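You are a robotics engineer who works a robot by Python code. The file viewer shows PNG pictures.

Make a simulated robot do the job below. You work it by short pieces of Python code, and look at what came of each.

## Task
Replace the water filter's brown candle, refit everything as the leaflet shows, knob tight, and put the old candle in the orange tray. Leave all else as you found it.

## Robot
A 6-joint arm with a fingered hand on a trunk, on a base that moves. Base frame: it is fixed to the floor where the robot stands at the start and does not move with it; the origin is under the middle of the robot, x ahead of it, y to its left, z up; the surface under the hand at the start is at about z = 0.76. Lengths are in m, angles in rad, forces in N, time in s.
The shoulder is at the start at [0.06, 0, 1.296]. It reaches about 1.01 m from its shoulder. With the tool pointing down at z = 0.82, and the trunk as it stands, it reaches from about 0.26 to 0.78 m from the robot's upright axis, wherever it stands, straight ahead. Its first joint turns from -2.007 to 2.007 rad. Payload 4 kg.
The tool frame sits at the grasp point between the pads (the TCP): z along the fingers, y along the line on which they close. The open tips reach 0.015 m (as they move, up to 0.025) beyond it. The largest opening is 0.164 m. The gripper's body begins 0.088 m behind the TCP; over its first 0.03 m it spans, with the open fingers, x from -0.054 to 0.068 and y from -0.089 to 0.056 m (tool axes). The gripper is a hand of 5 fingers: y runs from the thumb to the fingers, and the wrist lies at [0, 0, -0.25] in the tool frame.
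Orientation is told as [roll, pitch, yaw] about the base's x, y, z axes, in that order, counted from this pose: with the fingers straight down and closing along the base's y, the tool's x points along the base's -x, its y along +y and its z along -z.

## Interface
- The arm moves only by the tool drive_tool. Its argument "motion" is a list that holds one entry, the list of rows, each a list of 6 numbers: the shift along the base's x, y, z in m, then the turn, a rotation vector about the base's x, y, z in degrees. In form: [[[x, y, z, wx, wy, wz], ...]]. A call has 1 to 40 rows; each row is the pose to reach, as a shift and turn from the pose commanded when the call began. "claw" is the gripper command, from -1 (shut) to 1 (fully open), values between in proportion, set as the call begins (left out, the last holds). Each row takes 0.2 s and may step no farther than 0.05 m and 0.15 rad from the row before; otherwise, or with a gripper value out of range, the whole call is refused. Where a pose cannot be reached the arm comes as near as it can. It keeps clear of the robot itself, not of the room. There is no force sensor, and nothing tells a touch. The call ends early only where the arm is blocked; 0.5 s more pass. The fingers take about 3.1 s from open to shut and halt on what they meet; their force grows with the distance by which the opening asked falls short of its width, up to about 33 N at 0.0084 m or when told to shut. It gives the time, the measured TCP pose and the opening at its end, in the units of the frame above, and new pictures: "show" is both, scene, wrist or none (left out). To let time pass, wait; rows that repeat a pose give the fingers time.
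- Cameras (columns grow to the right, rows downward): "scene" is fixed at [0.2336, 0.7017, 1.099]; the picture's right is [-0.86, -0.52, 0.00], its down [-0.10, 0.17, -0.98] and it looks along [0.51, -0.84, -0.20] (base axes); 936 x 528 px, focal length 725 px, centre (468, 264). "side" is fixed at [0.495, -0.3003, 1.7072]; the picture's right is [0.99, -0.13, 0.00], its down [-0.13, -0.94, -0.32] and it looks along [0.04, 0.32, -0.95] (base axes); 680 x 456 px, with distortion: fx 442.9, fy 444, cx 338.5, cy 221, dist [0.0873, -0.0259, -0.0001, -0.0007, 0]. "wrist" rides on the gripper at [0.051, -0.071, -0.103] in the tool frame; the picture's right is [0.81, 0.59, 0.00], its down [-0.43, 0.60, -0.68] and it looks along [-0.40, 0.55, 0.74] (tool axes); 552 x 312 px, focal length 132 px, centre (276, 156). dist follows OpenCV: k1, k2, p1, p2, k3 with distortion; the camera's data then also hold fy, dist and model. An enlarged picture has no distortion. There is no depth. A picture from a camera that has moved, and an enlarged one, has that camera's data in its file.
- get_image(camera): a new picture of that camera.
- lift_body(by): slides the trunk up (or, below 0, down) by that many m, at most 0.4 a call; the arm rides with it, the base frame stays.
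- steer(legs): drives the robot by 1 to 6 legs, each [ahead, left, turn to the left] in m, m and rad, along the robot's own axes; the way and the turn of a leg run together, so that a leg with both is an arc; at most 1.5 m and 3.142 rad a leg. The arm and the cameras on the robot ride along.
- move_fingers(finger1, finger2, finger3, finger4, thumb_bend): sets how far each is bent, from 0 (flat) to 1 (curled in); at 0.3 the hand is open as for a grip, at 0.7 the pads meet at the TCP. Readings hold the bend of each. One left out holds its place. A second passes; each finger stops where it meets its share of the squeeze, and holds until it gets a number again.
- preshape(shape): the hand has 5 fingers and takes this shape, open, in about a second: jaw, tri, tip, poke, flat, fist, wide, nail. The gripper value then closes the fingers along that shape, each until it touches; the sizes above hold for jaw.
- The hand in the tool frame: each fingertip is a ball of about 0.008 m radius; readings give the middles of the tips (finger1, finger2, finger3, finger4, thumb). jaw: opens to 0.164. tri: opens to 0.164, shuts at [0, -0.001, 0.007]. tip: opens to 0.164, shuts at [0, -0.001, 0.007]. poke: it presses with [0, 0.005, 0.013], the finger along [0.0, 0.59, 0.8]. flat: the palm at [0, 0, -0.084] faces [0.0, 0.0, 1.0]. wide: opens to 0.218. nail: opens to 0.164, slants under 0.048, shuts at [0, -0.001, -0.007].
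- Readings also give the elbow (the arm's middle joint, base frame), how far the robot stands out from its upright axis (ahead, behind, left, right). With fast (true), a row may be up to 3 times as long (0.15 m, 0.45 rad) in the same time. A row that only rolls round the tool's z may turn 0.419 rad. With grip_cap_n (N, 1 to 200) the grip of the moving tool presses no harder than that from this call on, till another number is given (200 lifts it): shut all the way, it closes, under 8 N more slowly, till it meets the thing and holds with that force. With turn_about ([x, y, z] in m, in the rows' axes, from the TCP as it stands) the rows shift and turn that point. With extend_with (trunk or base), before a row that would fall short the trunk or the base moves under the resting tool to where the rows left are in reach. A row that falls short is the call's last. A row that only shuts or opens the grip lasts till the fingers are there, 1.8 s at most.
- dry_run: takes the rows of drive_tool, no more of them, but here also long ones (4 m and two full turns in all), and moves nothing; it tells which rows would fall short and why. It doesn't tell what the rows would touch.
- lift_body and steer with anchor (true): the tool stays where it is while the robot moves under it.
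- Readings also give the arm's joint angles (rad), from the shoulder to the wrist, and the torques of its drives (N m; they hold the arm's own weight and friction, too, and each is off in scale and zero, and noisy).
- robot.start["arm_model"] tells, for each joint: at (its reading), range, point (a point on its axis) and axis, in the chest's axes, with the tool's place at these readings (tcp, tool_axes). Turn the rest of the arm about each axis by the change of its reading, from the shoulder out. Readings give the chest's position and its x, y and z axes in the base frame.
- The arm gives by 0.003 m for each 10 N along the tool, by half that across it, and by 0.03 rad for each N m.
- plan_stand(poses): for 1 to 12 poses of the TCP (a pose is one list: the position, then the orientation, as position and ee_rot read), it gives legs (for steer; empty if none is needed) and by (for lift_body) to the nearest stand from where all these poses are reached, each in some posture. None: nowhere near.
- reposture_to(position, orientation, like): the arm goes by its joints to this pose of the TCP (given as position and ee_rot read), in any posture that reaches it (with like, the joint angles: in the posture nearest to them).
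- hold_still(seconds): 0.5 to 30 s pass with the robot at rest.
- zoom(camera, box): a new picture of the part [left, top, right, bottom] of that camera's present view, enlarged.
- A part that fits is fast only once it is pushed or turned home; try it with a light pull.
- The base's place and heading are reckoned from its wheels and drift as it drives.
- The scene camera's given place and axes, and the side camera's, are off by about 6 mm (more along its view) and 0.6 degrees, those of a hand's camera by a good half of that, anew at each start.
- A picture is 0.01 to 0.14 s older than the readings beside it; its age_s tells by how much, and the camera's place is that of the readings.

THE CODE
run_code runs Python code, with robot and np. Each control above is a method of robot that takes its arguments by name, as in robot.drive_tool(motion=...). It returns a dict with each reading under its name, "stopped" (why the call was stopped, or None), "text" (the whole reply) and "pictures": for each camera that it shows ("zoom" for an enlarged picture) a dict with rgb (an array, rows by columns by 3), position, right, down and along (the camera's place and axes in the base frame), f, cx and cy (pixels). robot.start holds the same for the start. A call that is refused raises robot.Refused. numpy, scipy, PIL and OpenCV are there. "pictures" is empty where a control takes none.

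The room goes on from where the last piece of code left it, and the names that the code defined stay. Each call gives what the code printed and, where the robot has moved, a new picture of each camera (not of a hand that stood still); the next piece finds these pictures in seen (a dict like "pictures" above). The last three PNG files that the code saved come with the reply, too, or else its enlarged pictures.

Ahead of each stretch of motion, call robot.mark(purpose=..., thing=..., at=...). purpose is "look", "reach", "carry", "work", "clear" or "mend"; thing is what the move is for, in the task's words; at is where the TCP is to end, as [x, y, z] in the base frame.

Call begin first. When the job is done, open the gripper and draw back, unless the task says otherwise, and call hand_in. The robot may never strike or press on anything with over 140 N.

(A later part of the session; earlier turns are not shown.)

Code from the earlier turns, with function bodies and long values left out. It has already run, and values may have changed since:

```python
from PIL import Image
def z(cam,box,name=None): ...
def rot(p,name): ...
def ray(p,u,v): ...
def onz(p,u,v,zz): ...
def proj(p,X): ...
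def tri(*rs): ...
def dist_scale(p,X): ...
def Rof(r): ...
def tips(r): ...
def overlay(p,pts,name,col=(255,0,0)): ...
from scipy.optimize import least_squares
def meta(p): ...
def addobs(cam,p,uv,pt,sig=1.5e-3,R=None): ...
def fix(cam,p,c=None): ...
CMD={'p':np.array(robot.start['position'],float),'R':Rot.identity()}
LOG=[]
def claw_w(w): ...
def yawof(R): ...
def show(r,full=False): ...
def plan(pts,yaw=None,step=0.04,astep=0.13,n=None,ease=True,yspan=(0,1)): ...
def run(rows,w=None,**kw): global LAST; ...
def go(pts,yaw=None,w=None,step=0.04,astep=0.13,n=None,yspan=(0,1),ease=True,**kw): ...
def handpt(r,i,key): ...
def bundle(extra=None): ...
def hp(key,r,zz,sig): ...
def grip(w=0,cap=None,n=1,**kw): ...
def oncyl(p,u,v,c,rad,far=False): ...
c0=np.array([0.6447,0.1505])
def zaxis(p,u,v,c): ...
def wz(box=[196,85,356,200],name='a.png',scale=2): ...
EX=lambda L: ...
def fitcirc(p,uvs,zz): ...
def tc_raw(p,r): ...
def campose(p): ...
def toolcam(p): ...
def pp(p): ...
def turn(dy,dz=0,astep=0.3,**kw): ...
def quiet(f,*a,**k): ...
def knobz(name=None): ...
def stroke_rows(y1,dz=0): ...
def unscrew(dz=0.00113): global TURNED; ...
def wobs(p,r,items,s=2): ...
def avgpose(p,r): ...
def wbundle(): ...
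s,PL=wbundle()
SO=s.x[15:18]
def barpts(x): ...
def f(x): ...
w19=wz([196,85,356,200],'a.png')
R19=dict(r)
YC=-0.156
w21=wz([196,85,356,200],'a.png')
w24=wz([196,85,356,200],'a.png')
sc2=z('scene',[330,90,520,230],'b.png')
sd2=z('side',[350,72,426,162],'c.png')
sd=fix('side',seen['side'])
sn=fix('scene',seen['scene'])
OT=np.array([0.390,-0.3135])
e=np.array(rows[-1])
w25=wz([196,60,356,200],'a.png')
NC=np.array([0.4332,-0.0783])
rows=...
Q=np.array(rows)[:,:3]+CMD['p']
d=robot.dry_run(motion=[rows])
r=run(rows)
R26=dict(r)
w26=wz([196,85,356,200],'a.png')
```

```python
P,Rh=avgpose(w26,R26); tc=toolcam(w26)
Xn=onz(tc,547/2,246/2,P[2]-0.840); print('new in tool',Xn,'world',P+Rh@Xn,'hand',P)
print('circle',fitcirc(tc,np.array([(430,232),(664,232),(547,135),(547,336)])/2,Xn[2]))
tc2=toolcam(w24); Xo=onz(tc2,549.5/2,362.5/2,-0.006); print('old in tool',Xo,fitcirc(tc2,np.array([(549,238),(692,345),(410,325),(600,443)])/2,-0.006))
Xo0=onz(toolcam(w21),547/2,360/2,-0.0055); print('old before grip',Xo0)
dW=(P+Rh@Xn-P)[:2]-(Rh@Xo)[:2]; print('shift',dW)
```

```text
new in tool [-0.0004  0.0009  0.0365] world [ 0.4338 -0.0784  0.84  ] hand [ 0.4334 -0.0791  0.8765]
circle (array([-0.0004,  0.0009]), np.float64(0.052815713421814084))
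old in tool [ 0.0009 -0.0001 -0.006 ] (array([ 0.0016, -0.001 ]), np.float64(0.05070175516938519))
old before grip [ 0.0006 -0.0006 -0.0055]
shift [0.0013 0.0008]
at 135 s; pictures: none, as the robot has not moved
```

```python
r=go([[NC[0]+0.0008,NC[1]+0.0007,0.8325]],step=0.013,grip_cap_n=20)
r=robot.move_fingers(finger1=0.605,finger4=0.605,finger2=0.586,finger3=0.586); LAST=r; show(r); print(r['fingertips'])
w27=wz([196,85,356,200],'a.png'); print(*pp(w27)); R27=dict(r)
ts5=z('scene',[600,270,850,450],'b.png')
```

```text
t 136.5 pos [0.4343, -0.0783, 0.8326] rot [-0.002, 0.003, -0.155] w 0.0585 bend [0.53, 0.53, 0.53, 0.53, 0.99] stopped None
  cmd [ 0.434  -0.0776  0.8325] -0.156 q [0.206, 0.908, 0.0, 2.135, -0.017, 0.103, -1.604] tq [0.63, -21.07, -0.32, -1.77, -0.24, 0.3, 0.05]
t 137.8 pos [0.4343, -0.0785, 0.8328] rot [-0.002, 0.003, -0.155] w 0.052 bend [0.59, 0.58, 0.57, 0.59, 1.0] stopped None
  cmd [ 0.434  -0.0776  0.8325] -0.156 q [0.206, 0.908, 0.0, 2.135, -0.019, 0.101, -1.602] tq [0.54, -20.45, -0.52, -2.07, -0.23, 0.13, 0.03]
[[0.0299, -0.0088, 0.0075], [0.02, 0.0273, 0.0072], [-0.02, 0.0269, 0.007], [-0.0285, -0.0092, 0.0079], [0.0004, 0.0284, -0.0391]]
[ 0.435  -0.0782  0.8342] [-0.0024  0.003  -0.155 ]
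at 138 s; pictures: scene, wrist, side, a.png, b.png
```

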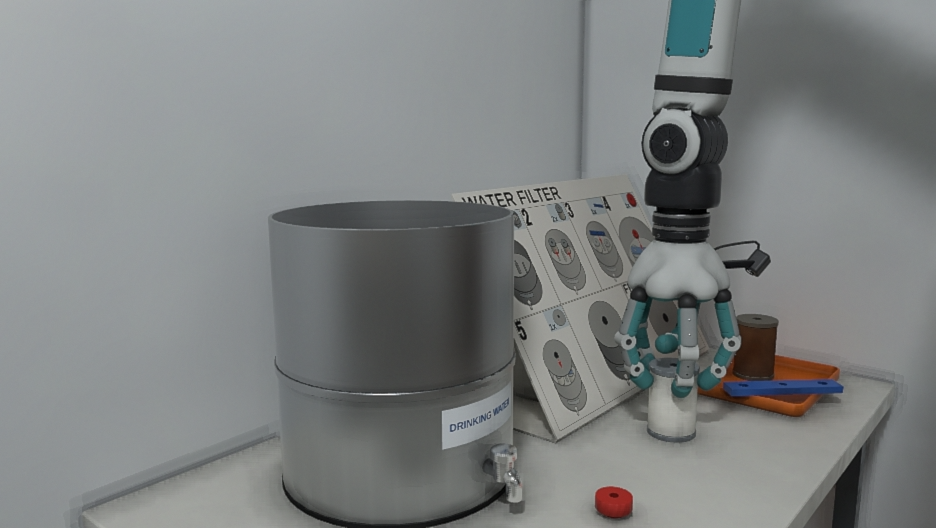

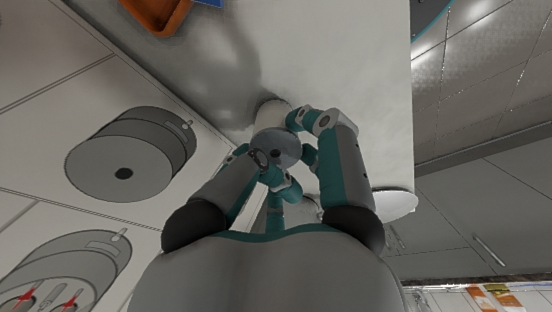

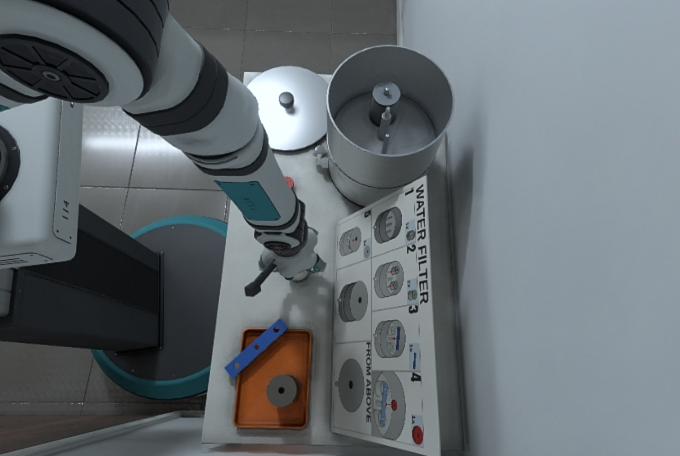

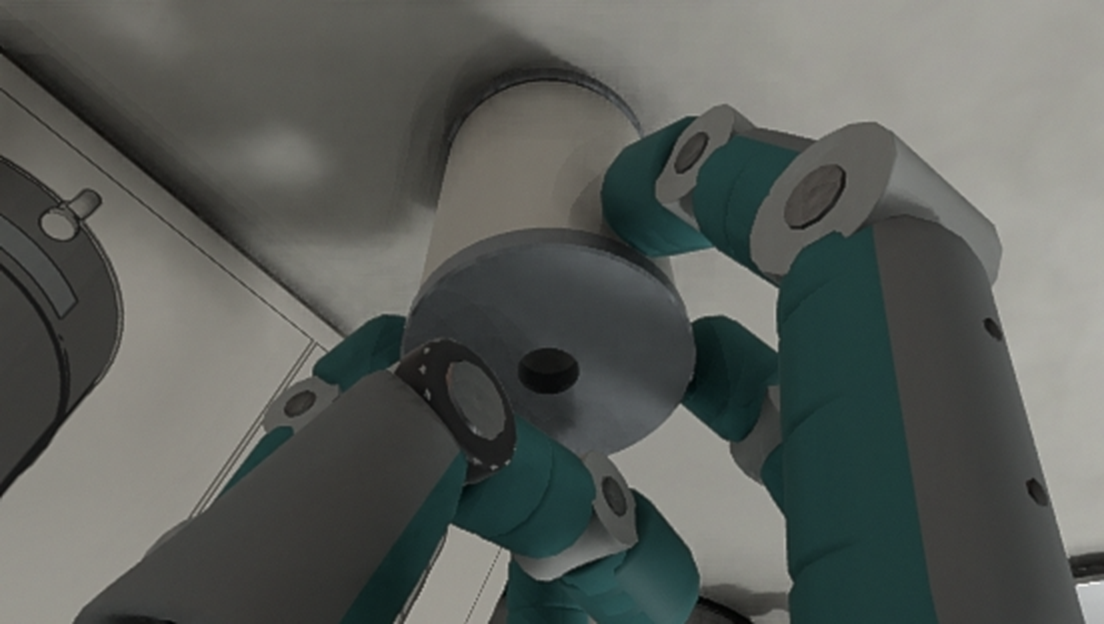

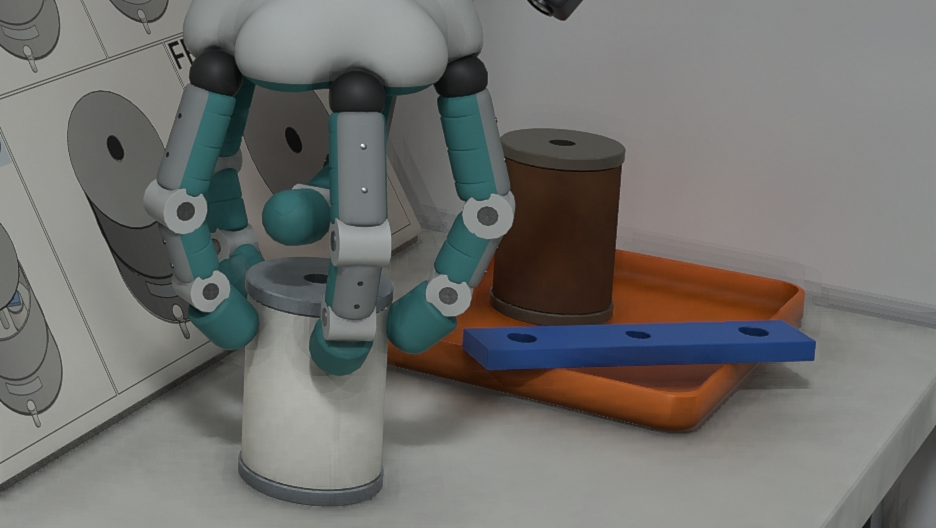

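```python
robot.mark(purpose='carry',thing='new candle',at=[0.6385,0.1,0.959])
rows=plan([[0.436,-0.076,0.90],[0.465,-0.045,1.05],[0.54,0.025,1.13],[0.61,0.08,1.13],[0.6385,0.1,1.115]],step=0.04)
Q=np.array(rows)[:,:3]+CMD['p']; print(np.c_[Q,np.linalg.norm(Q[:,:2]-c0,axis=1)])
d=robot.dry_run(motion=[rows]); assert 'every row' in d['text']
r=run(rows); print(r['fingertips']); R28=dict(r)
w28=wz([196,85,356,200],'a.png'); print(*pp(w28))
sc3=z('scene',[330,90,520,230],'b.png')
sd3=z('side',[350,72,426,162],'c.png')
```

```text
[[ 0.4342 -0.0775  0.8504  0.3103]
 [ 0.4348 -0.077   0.8721  0.3095]
 [ 0.4359 -0.0761  0.897   0.3082]
 [ 0.4378 -0.0742  0.9251  0.3054]
 [ 0.4418 -0.0699  0.9564  0.2996]
 [ 0.4478 -0.0634  0.9892  0.2907]
 [ 0.4556 -0.0549  1.0212  0.2792]
 [ 0.4649 -0.0451  1.0496  0.2657]
 [ 0.4786 -0.0314  1.0774  0.2463]
 [ 0.4984 -0.0126  1.1046  0.2191]
 [ 0.5208  0.008   1.124   0.1888]
 [ 0.5428  0.0274  1.13    0.1598]
 [ 0.5658  0.0462  1.13    0.1308]
 [ 0.5888  0.0641  1.13    0.1029]
 [ 0.6089  0.0792  1.13    0.0798]
 [ 0.6253  0.091   1.1243  0.0626]
 [ 0.6385  0.1     1.115   0.0509]]
t 141.8 pos [0.6359, 0.1024, 1.1156] rot [-0.004, 0.003, -0.155] w 0.0526 bend [0.58, 0.57, 0.58, 0.59, 0.99] stopped None
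  cmd [0.6385 0.1    1.115 ] -0.156 q [-0.173, 0.593, 0.0, 1.587, 0.0, 0.963, -1.243] tq [1.56, -24.91, -0.22, -8.71, -0.08, 0.25, -0.05]
[[0.0299, -0.0088, 0.0075], [0.02, 0.0273, 0.0072], [-0.0186, 0.0256, 0.006], [-0.0285, -0.0092, 0.0079], [0.0, 0.0294, -0.0404]]
[0.6375 0.1011 1.1158] [-0.0026  0.0046 -0.1574]
at 142 s; pictures: scene, wrist, side, a.png, b.png, c.png
```

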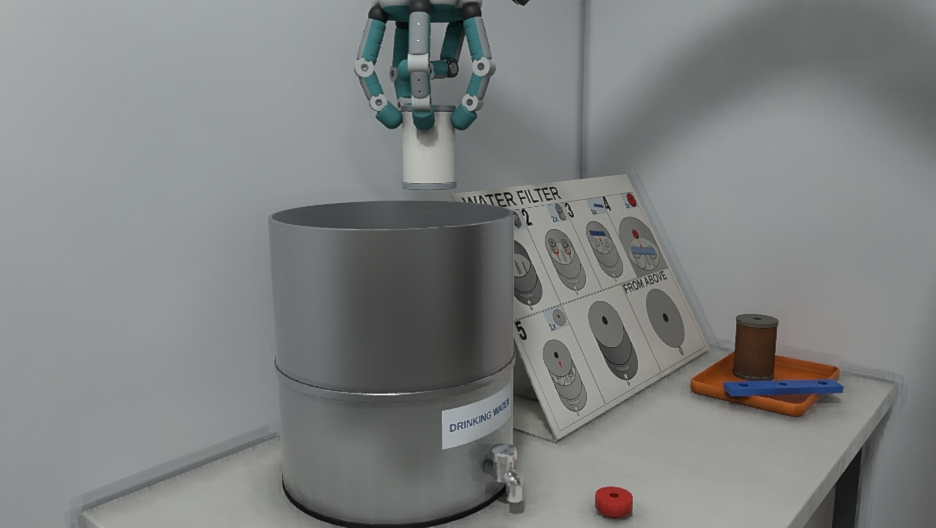

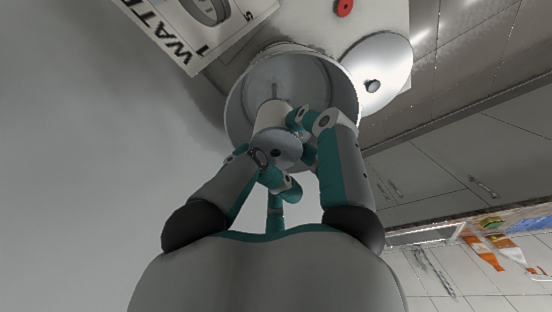

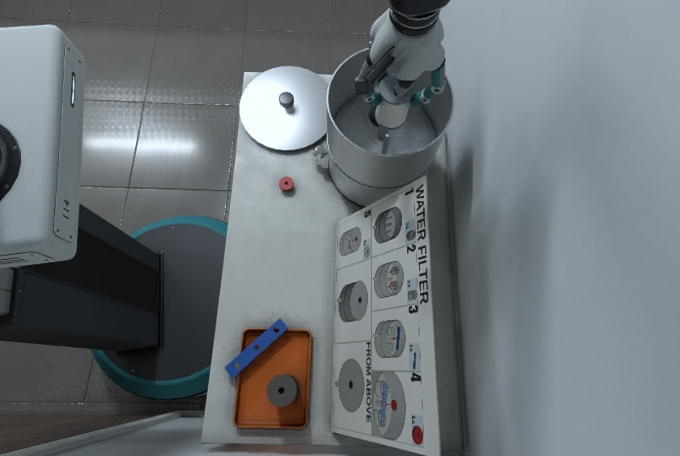

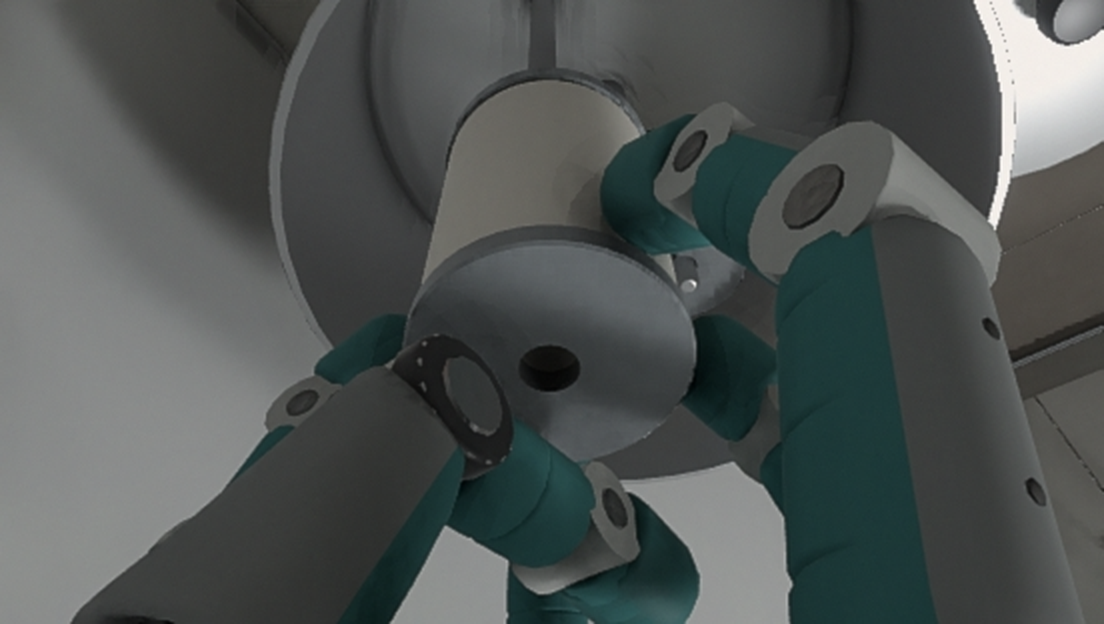

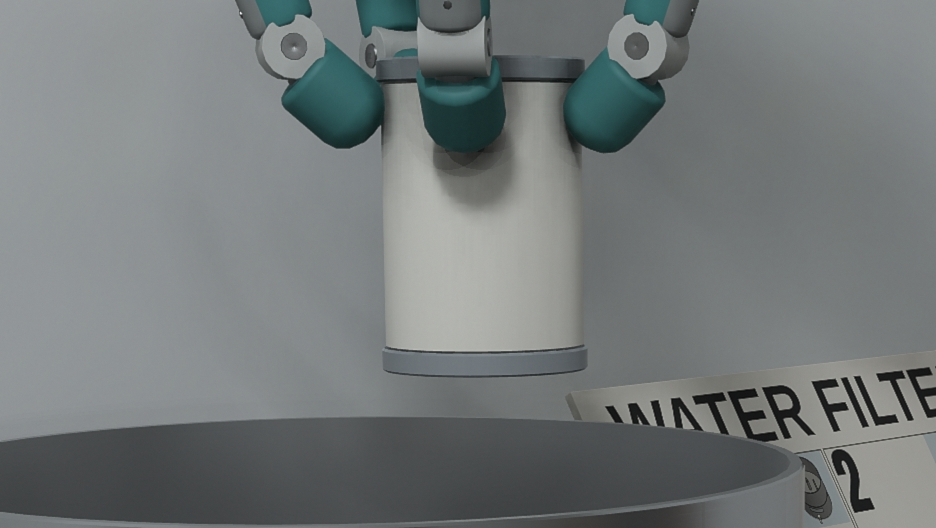

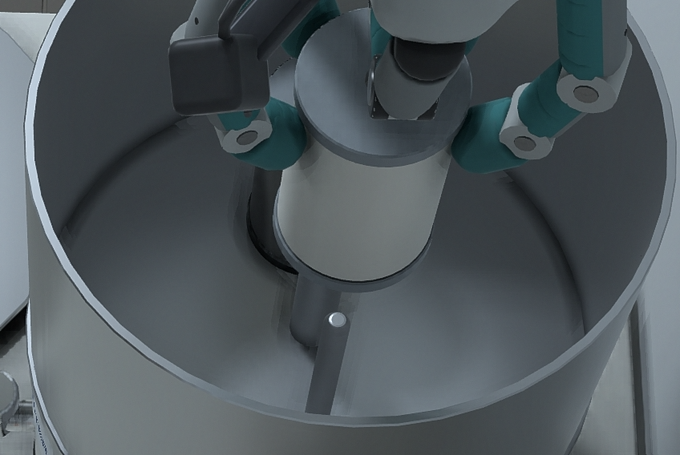

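```python
th=np.linspace(0,2*np.pi,360)
def ringext(p,c,rad):
    uv=proj(p,np.c_[c[0]+rad*np.cos(th),c[1]+rad*np.sin(th),np.full_like(th,c[2])]); return uv[:,0].min(),uv[:,0].max(),uv[:,1].min(),uv[:,1].max()
def fitring(obs,x0):
    def f(x):
        r=[]
        for p,e in obs:
            m=ringext(p,x[:3],x[3]); r+=[m[i]-e[i] for i in range(4) if e[i] is not None]
        return np.array(r)
    s=least_squares(f,x0,x_scale=1e-3); return s.x,s.fun.round(1)
o=fitring([(fix('scene',sc2),(379,583,None,387)),(fix('side',sd2),(279,438,None,297))],[0.638,0.1,1.04,0.027]); print('old bottom',o)
n=fitring([(fix('scene',sc3),(383,587,None,377)),(fix('side',sd3),(274,433,None,291))],[0.638,0.1,1.04,0.027]); print('new bottom',n)
o2=fitring([(fix('scene',sc2),(368,576,66,None)),(fix('side',sd2),(300,476,None,158))],[0.638,0.1,1.12,0.027]); print('old top',o2)
n2=fitring([(fix('scene',sc3),(376,585,56,None)),(fix('side',sd3),(294,472,None,154))],[0.638,0.1,1.12,0.027]); print('new top',n2)
print('pin in fixed cams',PL['pinB']+SO)
print('wrist pin shaft', 'old',onz(toolcam(w24),547/2,30/2,0.18),'new',onz(toolcam(w28),542/2,30/2,0.18))
```

```text
old bottom (array([0.6382, 0.1011, 1.0388, 0.0267]), array([-0.7, -1.3, -0.9, -0.6, -1.4,  1.9]))
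new bottom (array([0.6363, 0.1019, 1.0415, 0.0266]), array([-0.7, -1.4, -0.9, -0.6, -1.4,  1.9]))
old top (array([0.6385, 0.1026, 1.1183, 0.0267]), array([-0.5, -0.7, -0.7, -0.1, -1. ,  1.2]))
new top (array([0.6363, 0.1021, 1.1209, 0.0267]), array([-1.1, -1.5, -1.4, -0.2, -2.1,  2.6]))
pin in fixed cams [0.6378 0.1007 0.9788]
wrist pin shaft old [ 0.0021 -0.0025  0.18  ] new [ 0.0006 -0.0036  0.18  ]
at 142 s; pictures: none, as the robot has not moved
```

```python
r=go([[0.6393,0.0992,1.060]],step=0.016); R29=dict(r)
w29=wz([196,60,356,175],'a.png'); print(*pp(w29))
sc4=z('scene',[330,110,520,250],'b.png')
sd4=z('side',[350,90,426,166],'c.png')
```

```text
t 143.8 pos [0.6392, 0.1009, 1.0613] rot [-0.001, 0.0, -0.156] w 0.0524 bend [0.58, 0.57, 0.58, 0.59, 0.99] stopped None
  cmd [0.6393 0.0992 1.06  ] -0.156 q [-0.169, 0.681, 0.0, 1.597, 0.002, 0.862, -1.246] tq [1.22, -26.0, -0.42, -8.21, -0.1, 0.22, -0.07]
[0.6408 0.099  1.0618] [-0.     -0.0005 -0.1549]
at 144 s; pictures: scene, wrist, side, a.png, b.png, c.png
```

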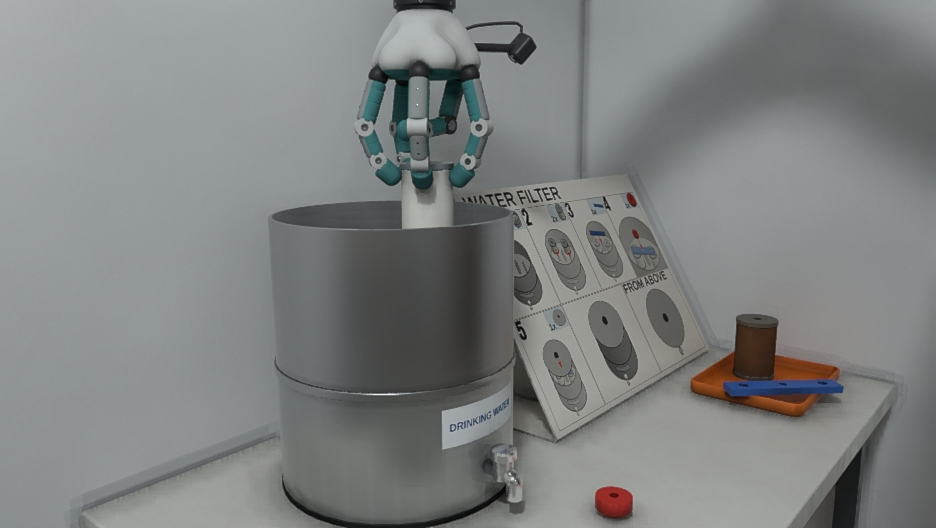

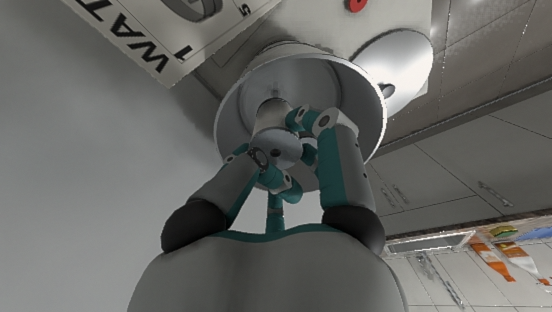

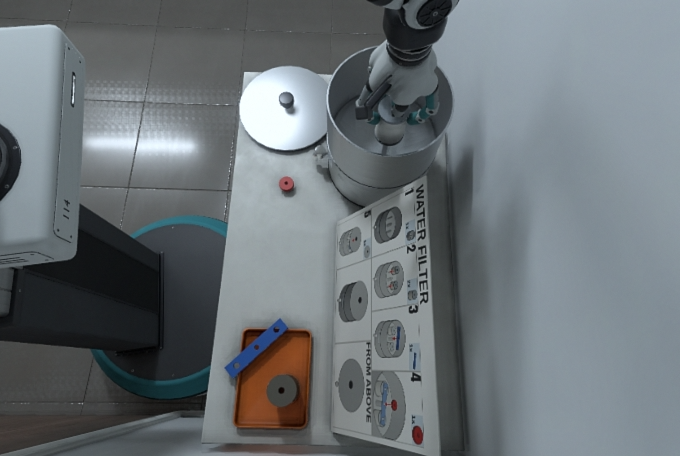

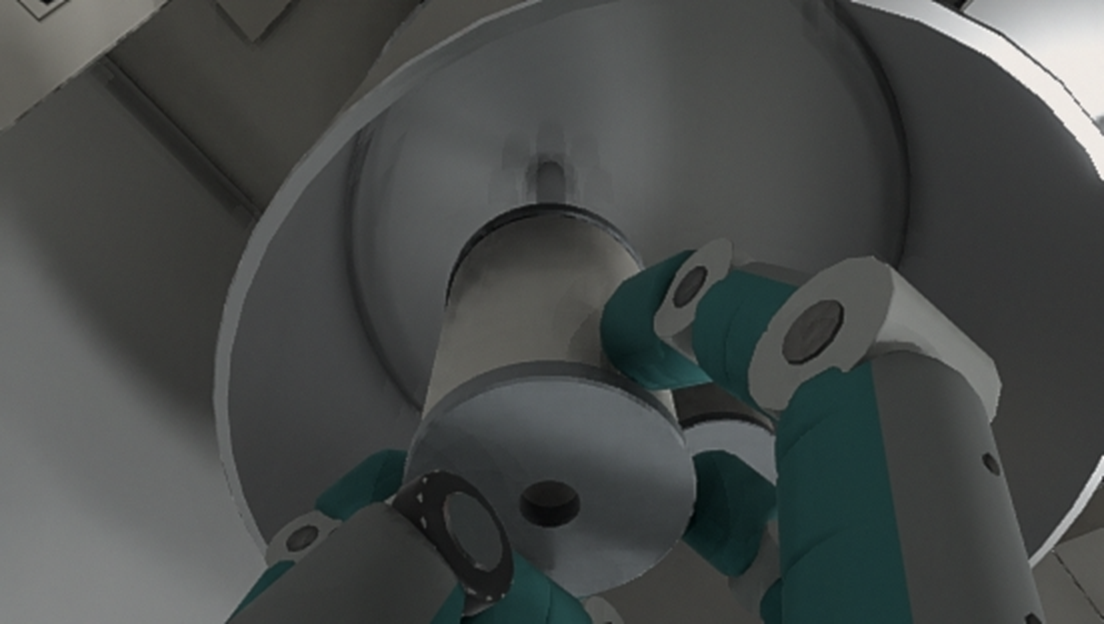

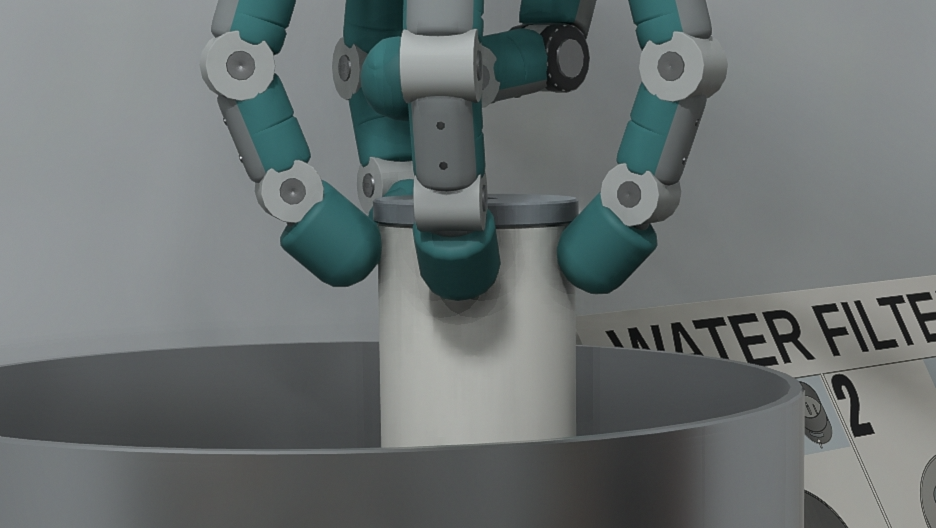

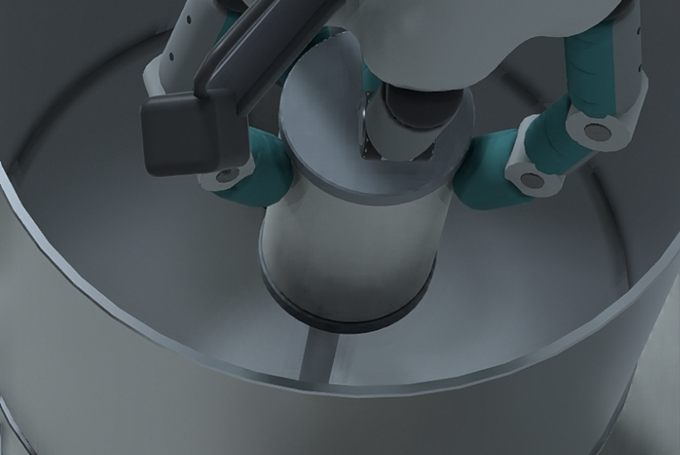

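```python
n2=fitring([(fix('scene',sc4),(373,578,195,None)),(fix('side',sd4),(280,476,None,193))],[0.638,0.1,1.066,0.027]); print('new top',n2)
zb=n2[0][2]-0.0794
def f(x):
    m=ringext(fix('side',sd4),[x[0],x[1],zb],0.0266); return np.array([m[0]-260.5,m[1]-437,m[3]-333.5])
s=least_squares(f,[0.638,0.1],x_scale=1e-3); print('bottom',s.x,zb,s.fun,'pin',PL['pinB']+SO)
print(onz(toolcam(w29),551/2,185/2,0.16))
```

```text
new top (array([0.6396, 0.1012, 1.0657, 0.0268]), array([-1.6, -1.5, -1.7, -0. , -2.5,  2.6]))
bottom [0.6407 0.1013] 0.9862676725127112 [ 0.9596 -0.9592  0.0222] pin [0.6378 0.1007 0.9788]
[ 0.0029 -0.0013  0.16  ]
at 144 s; pictures: none, as the robot has not moved
```

```python
r=go([[0.6373,0.0988,1.0555]],n=2); R30=dict(r)
w30=wz([196,60,356,175],'a.png'); print(*pp(w30))
sc5=z('scene',[330,110,520,250],'b.png')
sd5=z('side',[350,90,426,166],'c.png')
```

```text
t 144.5 pos [0.637, 0.0984, 1.0556] rot [-0.001, 0.0, -0.156] w 0.0524 bend [0.58, 0.57, 0.58, 0.59, 0.99] stopped None
  cmd [0.6373 0.0988 1.0555] -0.156 q [-0.169, 0.684, 0.0, 1.607, 0.002, 0.848, -1.248] tq [0.88, -25.84, -0.28, -7.93, -0.18, 0.2, 0.01]
[0.639  0.0995 1.0549] [ 0.0001 -0.0013 -0.1551]
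at 145 s; pictures: scene, wrist, side, a.png, b.png, c.png
```

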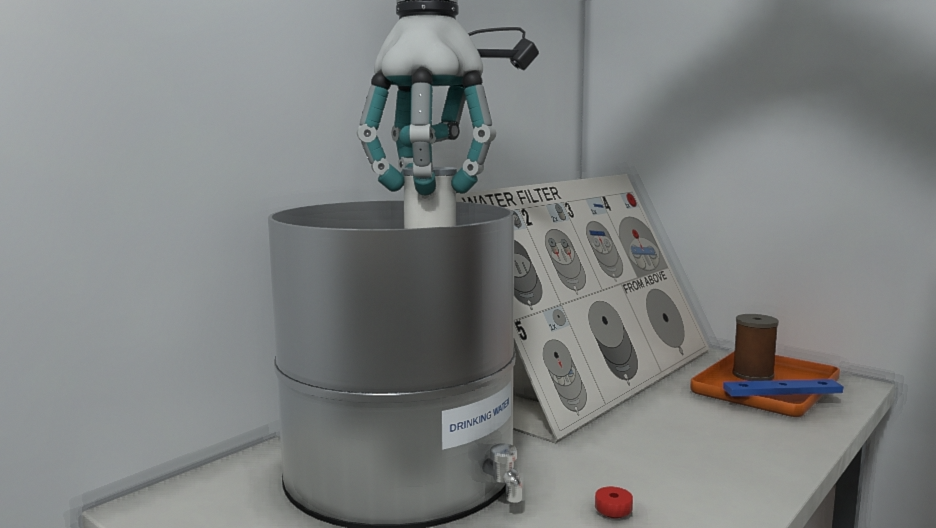

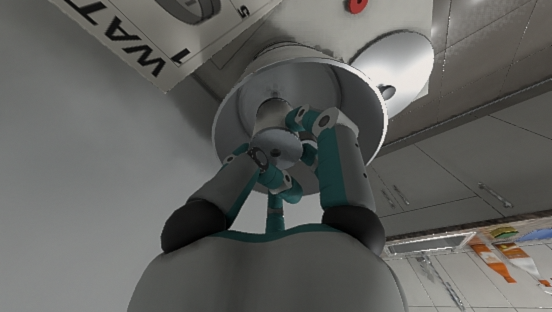

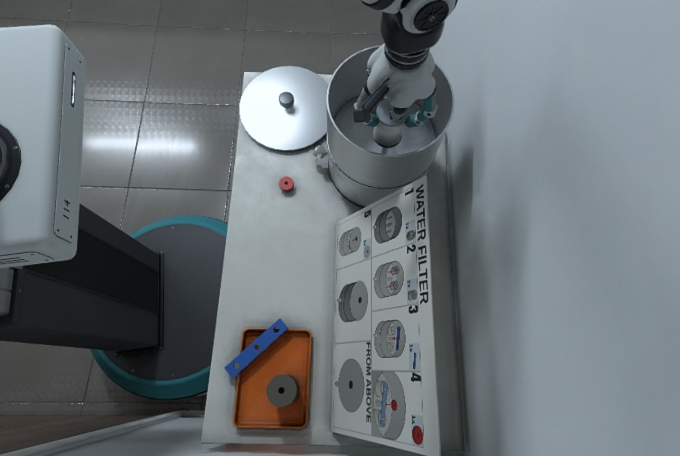

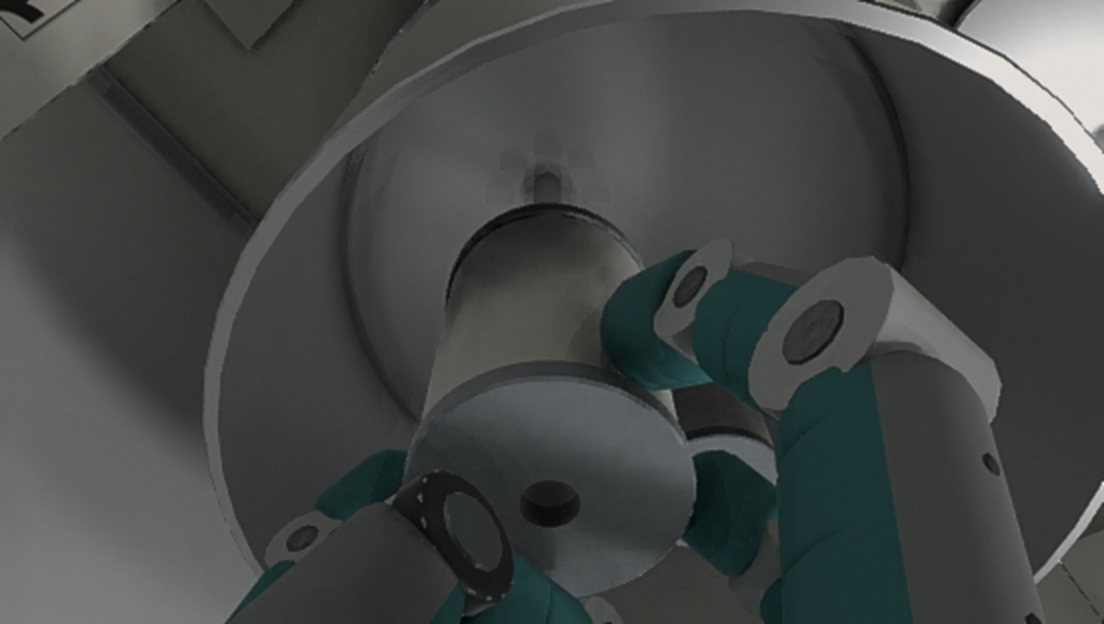

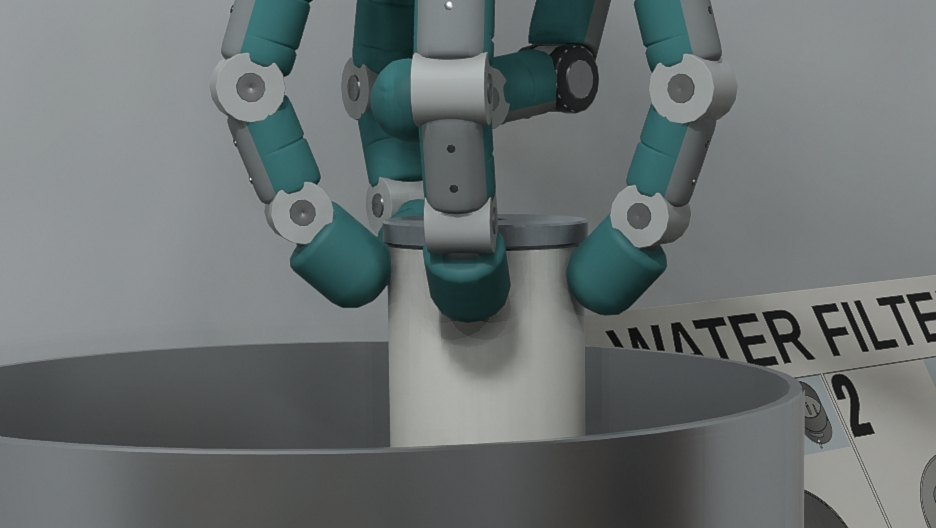

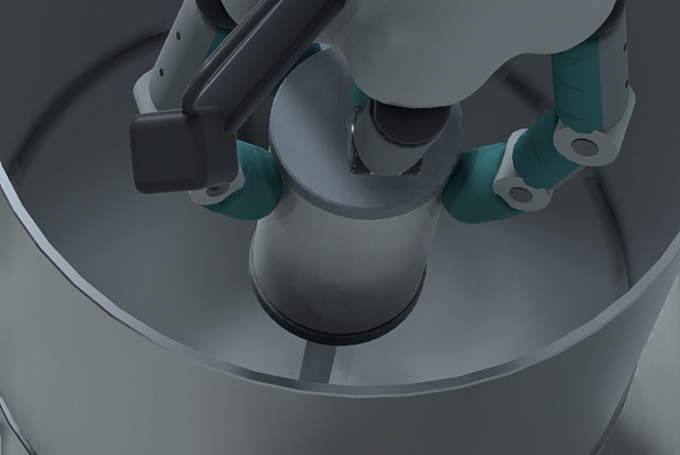

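```python
r=run([[0,0,dz,0,0,0] for dz in [-0.003,-0.006,-0.01,-0.014]])
ok=abs(r['position'][2]-CMD['p'][2])<0.003 and r['joint torques'][1]<-23.5
print(ok)
if ok:
    r=go([[0.6379,0.0994,0.966]],step=0.013); print(r['fingertips'])
w31=wz([196,85,356,200],'a.png'); print(*pp(w31))
```

```text
t 145.7 pos [0.6362, 0.0987, 1.0418] rot [-0.001, 0.0, -0.156] w 0.0525 bend [0.58, 0.57, 0.58, 0.59, 1.0] stopped None
  cmd [0.6373 0.0988 1.0415] -0.156 q [-0.169, 0.707, 0.0, 1.611, 0.002, 0.822, -1.248] tq [0.91, -25.58, -0.4, -7.93, -0.16, 0.26, 0.0]
True
t 147.7 pos [0.6355, 0.0995, 0.9664] rot [-0.001, 0.001, -0.156] w 0.0524 bend [0.58, 0.57, 0.58, 0.59, 0.99] stopped None
  cmd [0.6379 0.0994 0.966 ] -0.156 q [-0.169, 0.85, 0.0, 1.585, 0.002, 0.707, -1.248] tq [1.36, -27.33, -0.17, -6.81, -0.12, 0.33, -0.01]
[[0.0299, -0.0088, 0.0075], [0.02, 0.0273, 0.0072], [-0.0186, 0.0256, 0.006], [-0.0285, -0.0092, 0.0079], [0.0002, 0.0283, -0.039]]
[0.6383 0.0998 0.9659] [-0.0013  0.0026 -0.1555]
at 148 s; pictures: scene, wrist, side, a.png
```

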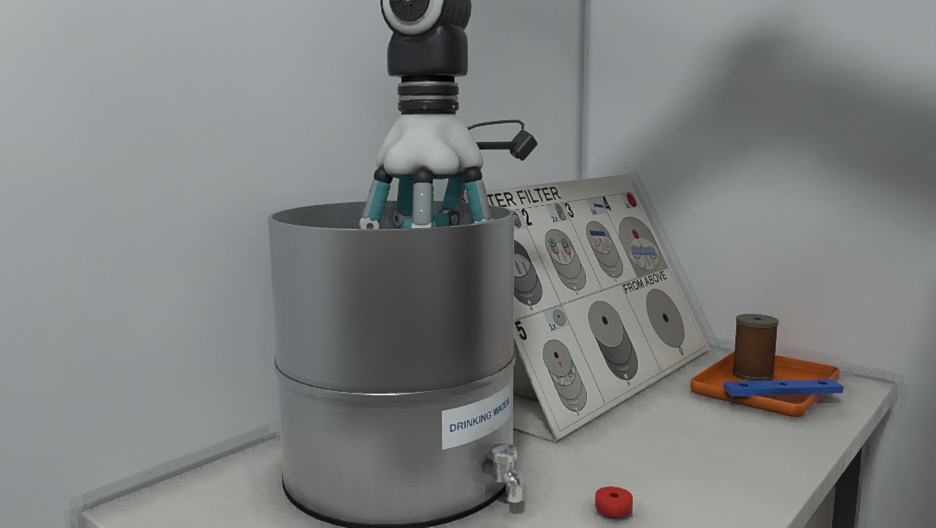

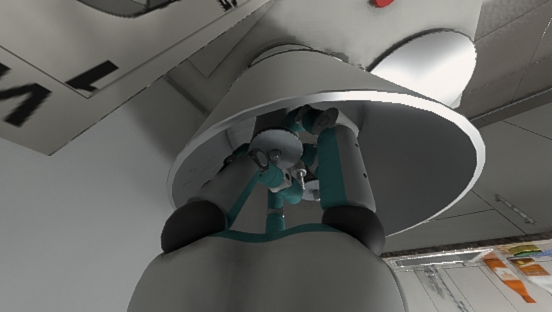

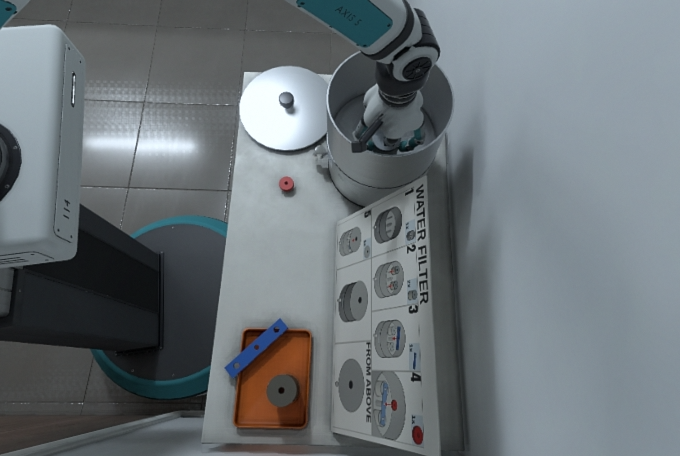

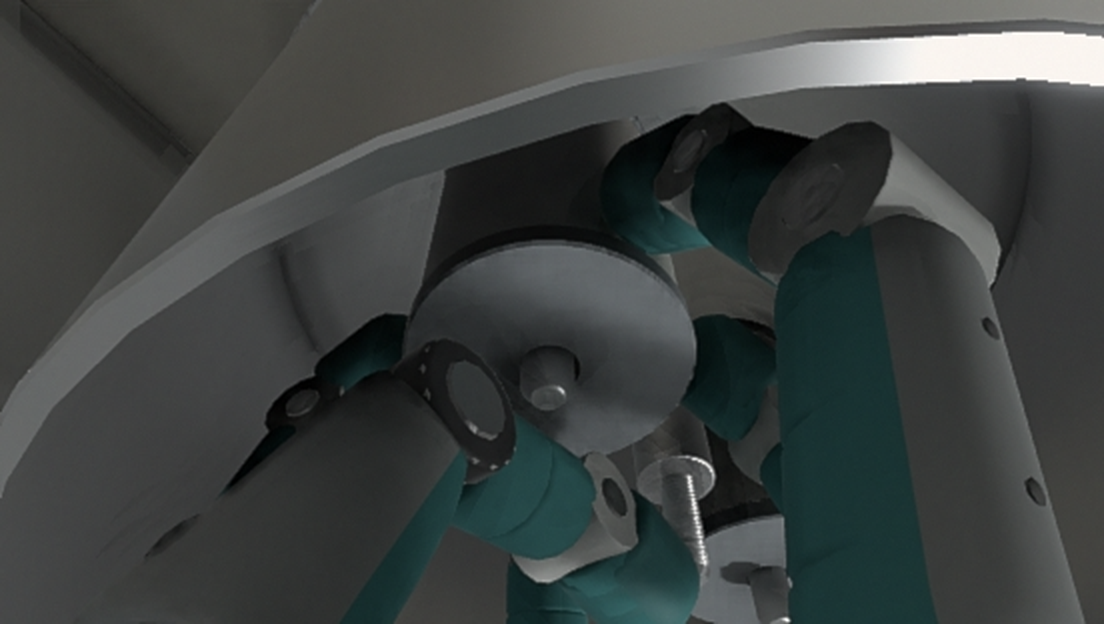

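```python
r=run([[0.0003,0.0003,dz,0,0,0] for dz in [-0.004,-0.007,-0.009]])
robot.mark(purpose='clear',thing='new candle',at=[0.638,0.1,1.06])
r=robot.move_fingers(finger1=0.54,finger4=0.54,finger2=0.54,finger3=0.54); LAST=r; show(r); print(r['fingertips'])
w32=wz([196,85,356,200],'a.png')
r=go([[0.6382,0.0997,1.062]],step=0.025)
tc=toolcam(w19)
def barfit(tc,holes,extra=[],x0=[0,0.007,0.006,0,0,0],flat=False):
    def f(x):
        g=barpts(x); r=[]
        for q,uv in list(zip([(0.05,0,0),(0,0,0),(-0.05,0,0)],holes))+extra:
            if uv is not None: r+=list(proj(tc,g(q))[0]-np.array(uv)/2)
        if flat: r+=[x[3]/0.003,x[4]/0.003]
        return np.array(r)
    s=least_squares(f,x0,x_scale=1e-3); return s.x,s.fun.round(1)
xb,e=barfit(tc,[(804,232),(566,358),(385,454)],[((0.0695,-0.013,0.008),(878,88)),((0.0695,-0.013,0),(896,108)),((-0.0695,0.013,0),(364,512))],flat=True); print(xb,e)
P,Rh=avgpose(w19,R19); print('bar top centre',P+Rh@xb[:3],P)
sb2=z('side',[215,310,300,390],'b.png')
```

```text
t 148.6 pos [0.6375, 0.1006, 0.9599] rot [-0.001, -0.002, -0.156] w 0.0524 bend [0.58, 0.57, 0.58, 0.59, 1.0] stopped None
  cmd [0.6382 0.0997 0.957 ] -0.156 q [-0.171, 0.866, 0.0, 1.58, 0.002, 0.693, -1.246] tq [0.89, -24.76, -0.31, -5.58, -0.21, 0.43, -0.02]
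t 149.5 pos [0.6376, 0.1002, 0.9554] rot [-0.001, 0.0, -0.156] w 0.0582 bend [0.54, 0.54, 0.54, 0.54, 1.0] stopped None
  cmd [0.6382 0.0997 0.957 ] -0.156 q [-0.169, 0.869, 0.0, 1.578, 0.002, 0.693, -1.246] tq [0.78, -26.22, -0.38, -6.28, -0.17, 0.24, -0.03]
[[0.0395, -0.0136, 0.0064], [0.0234, 0.0331, 0.0069], [-0.0245, 0.0343, 0.0064], [-0.0384, -0.0124, 0.0075], [0.0, 0.029, -0.0402]]
t 151.2 pos [0.6391, 0.0978, 1.0626] rot [-0.001, 0.0, -0.156] w 0.0582 bend [0.54, 0.54, 0.54, 0.54, 0.99] stopped None
  cmd [0.6382 0.0997 1.062 ] -0.156 q [-0.168, 0.677, 0.0, 1.599, 0.002, 0.864, -1.248] tq [0.65, -23.69, -0.36, -7.87, -0.14, 0.3, -0.05]
[-0.0006  0.0079  0.0041  0.0002  0.0005  0.0241] [ 0.6  0.3  0.5 -0.1 -0.2 -0.2 -0.2  0.1 -0.4 -0.2 -0.2  0.3  0.1  0.2]
bar top centre [ 0.3399 -0.2301  0.7873] [ 0.3358 -0.2233  0.7914]
at 151 s; pictures: scene, wrist, side, a.png, b.png
```

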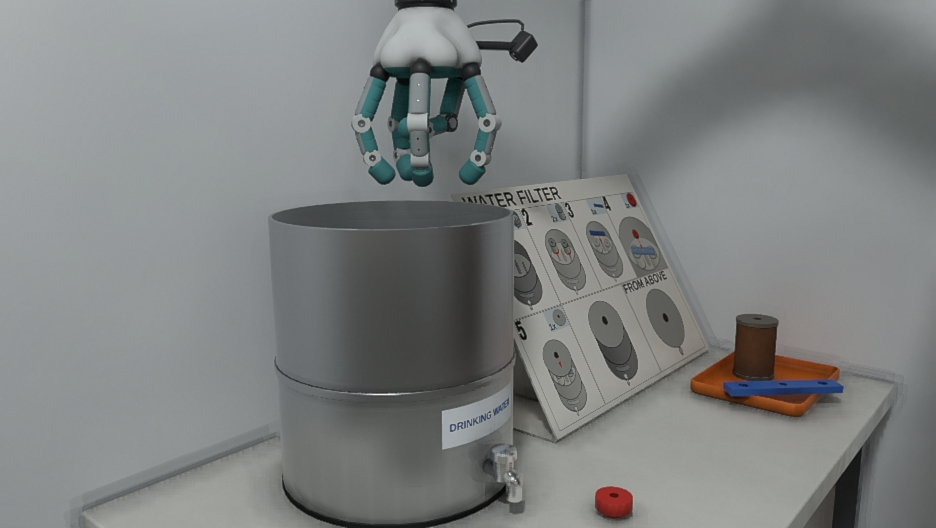

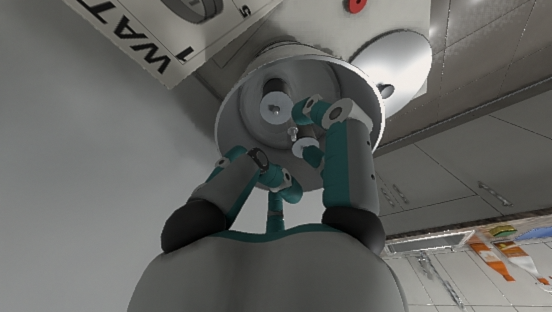

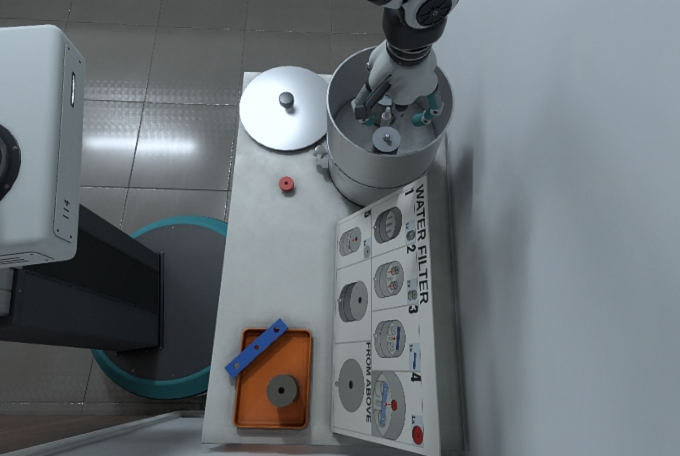

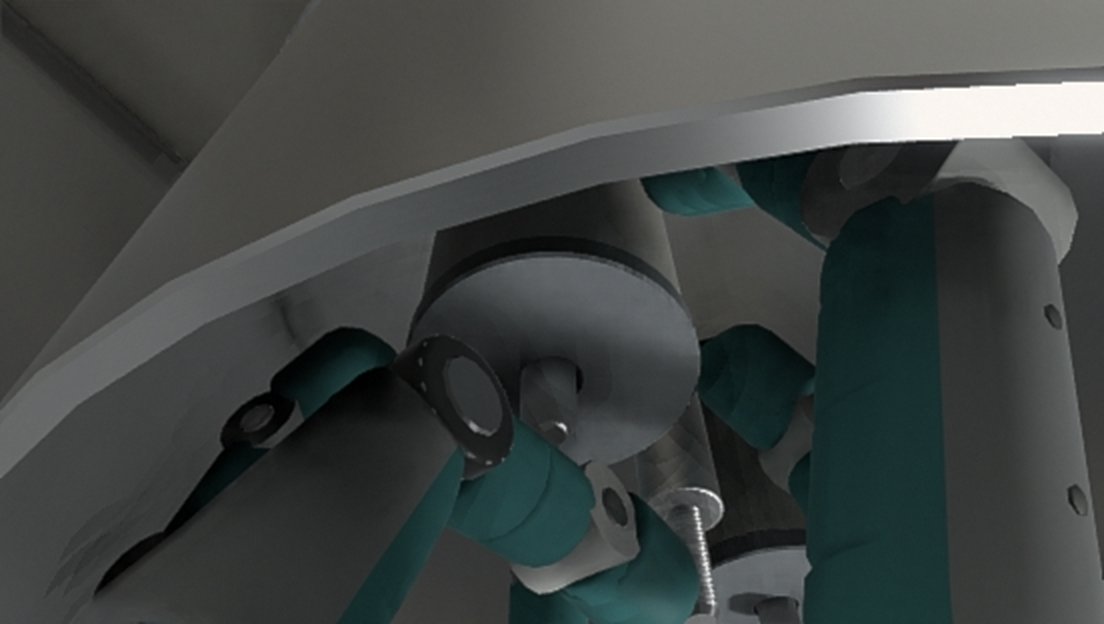

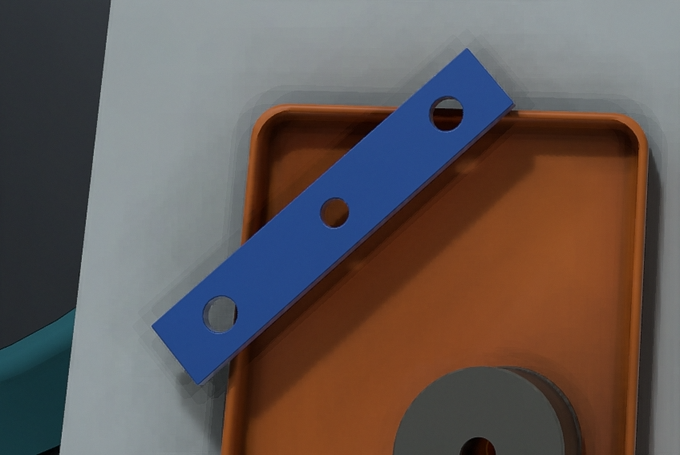

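```python
ps=fix('side',sb2); h1_,h2_=onz(ps,447,114,0.787),onz(ps,220.5,314,0.787); print(h1_,h2_,(h1_+h2_)/2,np.arctan2(*(h1_-h2_)[1::-1])-np.pi)
YT2=-2.540; BT=np.array([0.341,-0.2297])
robot.mark(purpose='reach',thing='blue bar',at=[0.341,-0.2297,0.789])
r=robot.move_fingers(finger1=0.325,finger4=0.325,finger2=0.574,finger3=0.574,thumb_bend=0.602); LAST=r; show(r); print(r['fingertips'])
rows=plan([[0.57,0.05,1.078],[0.46,-0.06,1.045],[0.36,-0.195,0.94],[BT[0],BT[1],0.87],[BT[0],BT[1],0.818]],yaw=YT2,astep=0.148,yspan=(0.0,0.88),step=0.04,ease=False)
Q=np.array(rows)[:,:3]+CMD['p']; print(np.c_[Q,np.linalg.norm(Q[:,:2]-c0,axis=1),np.array(rows)[:,5]][::2])
d=robot.dry_run(motion=[rows]); assert 'every row' in d['text']
r=run(rows); print(r['fingertips']); R33=dict(r)
w33=wz([196,85,356,200],'a.png'); print(*pp(w33))
ts6=z('scene',[690,270,890,425],'b.png')
B3=z('side',[350,72,426,162]); Image.fromarray(B3['rgb']).resize((1360,910),Image.LANCZOS).save('c.png')
```

```text
[ 0.3807 -0.2019  0.787 ] [ 0.2982 -0.2585  0.787 ] [ 0.3394 -0.2302  0.787 ] -2.5406210366665327
t 152.5 pos [0.6376, 0.0994, 1.0629] rot [-0.001, 0.0, -0.156] w 0.0617 bend [0.36, 0.57, 0.57, 0.36, 0.86] stopped None
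  cmd [0.6382 0.0997 1.062 ] -0.156 q [-0.169, 0.674, 0.0, 1.602, 0.002, 0.864, -1.248] tq [0.79, -24.32, -0.34, -7.55, -0.17, 0.25, -0.03]
[[0.0742, -0.0244, 0.0069], [0.0207, 0.0279, 0.0061], [-0.0199, 0.0288, 0.0064], [-0.0733, -0.0245, 0.0066], [-0.0005, -0.0074, -0.0027]]
[[   0.6134    0.083     1.0707    0.0744   -8.1694]
 [   0.5663    0.0469    1.0779    0.1299  -24.5083]
 [   0.5218    0.0061    1.0705    0.1896  -40.8472]
 [   0.4803   -0.037     1.0547    0.2493  -57.1861]
 [   0.4437   -0.0795    1.0357    0.3055  -73.525 ]
 [   0.4089   -0.124     1.008     0.3618  -89.8639]
 [   0.3786   -0.1662    0.9725    0.4136 -106.2028]
 [   0.3564   -0.2011    0.9319    0.4547 -122.5417]
 [   0.3414   -0.229     0.8781    0.4859 -136.5931]
 [   0.341    -0.2297    0.818     0.4866 -136.5931]]
t 157.6 pos [0.3435, -0.2277, 0.8175] rot [0.002, 0.0, -2.54] w 0.0672 bend [0.32, 0.57, 0.57, 0.32, 0.6] stopped None
  cmd [ 0.341  -0.2297  0.818 ] -2.54 q [0.681, 0.946, 0.0, 2.162, 0.009, 0.031, 0.279] tq [1.14, -20.89, -0.18, -0.47, -0.08, 0.38, -0.06]
[[0.0824, -0.0264, 0.0067], [0.0207, 0.0279, 0.0061], [-0.0199, 0.0288, 0.0064], [-0.0809, -0.0254, 0.0068], [0.0003, -0.0283, 0.0054]]
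[ 0.3437 -0.2277  0.8186] [ 0.0017 -0.0005 -2.5405]
at 158 s; pictures: scene, wrist, side, a.png, b.png, c.png
```

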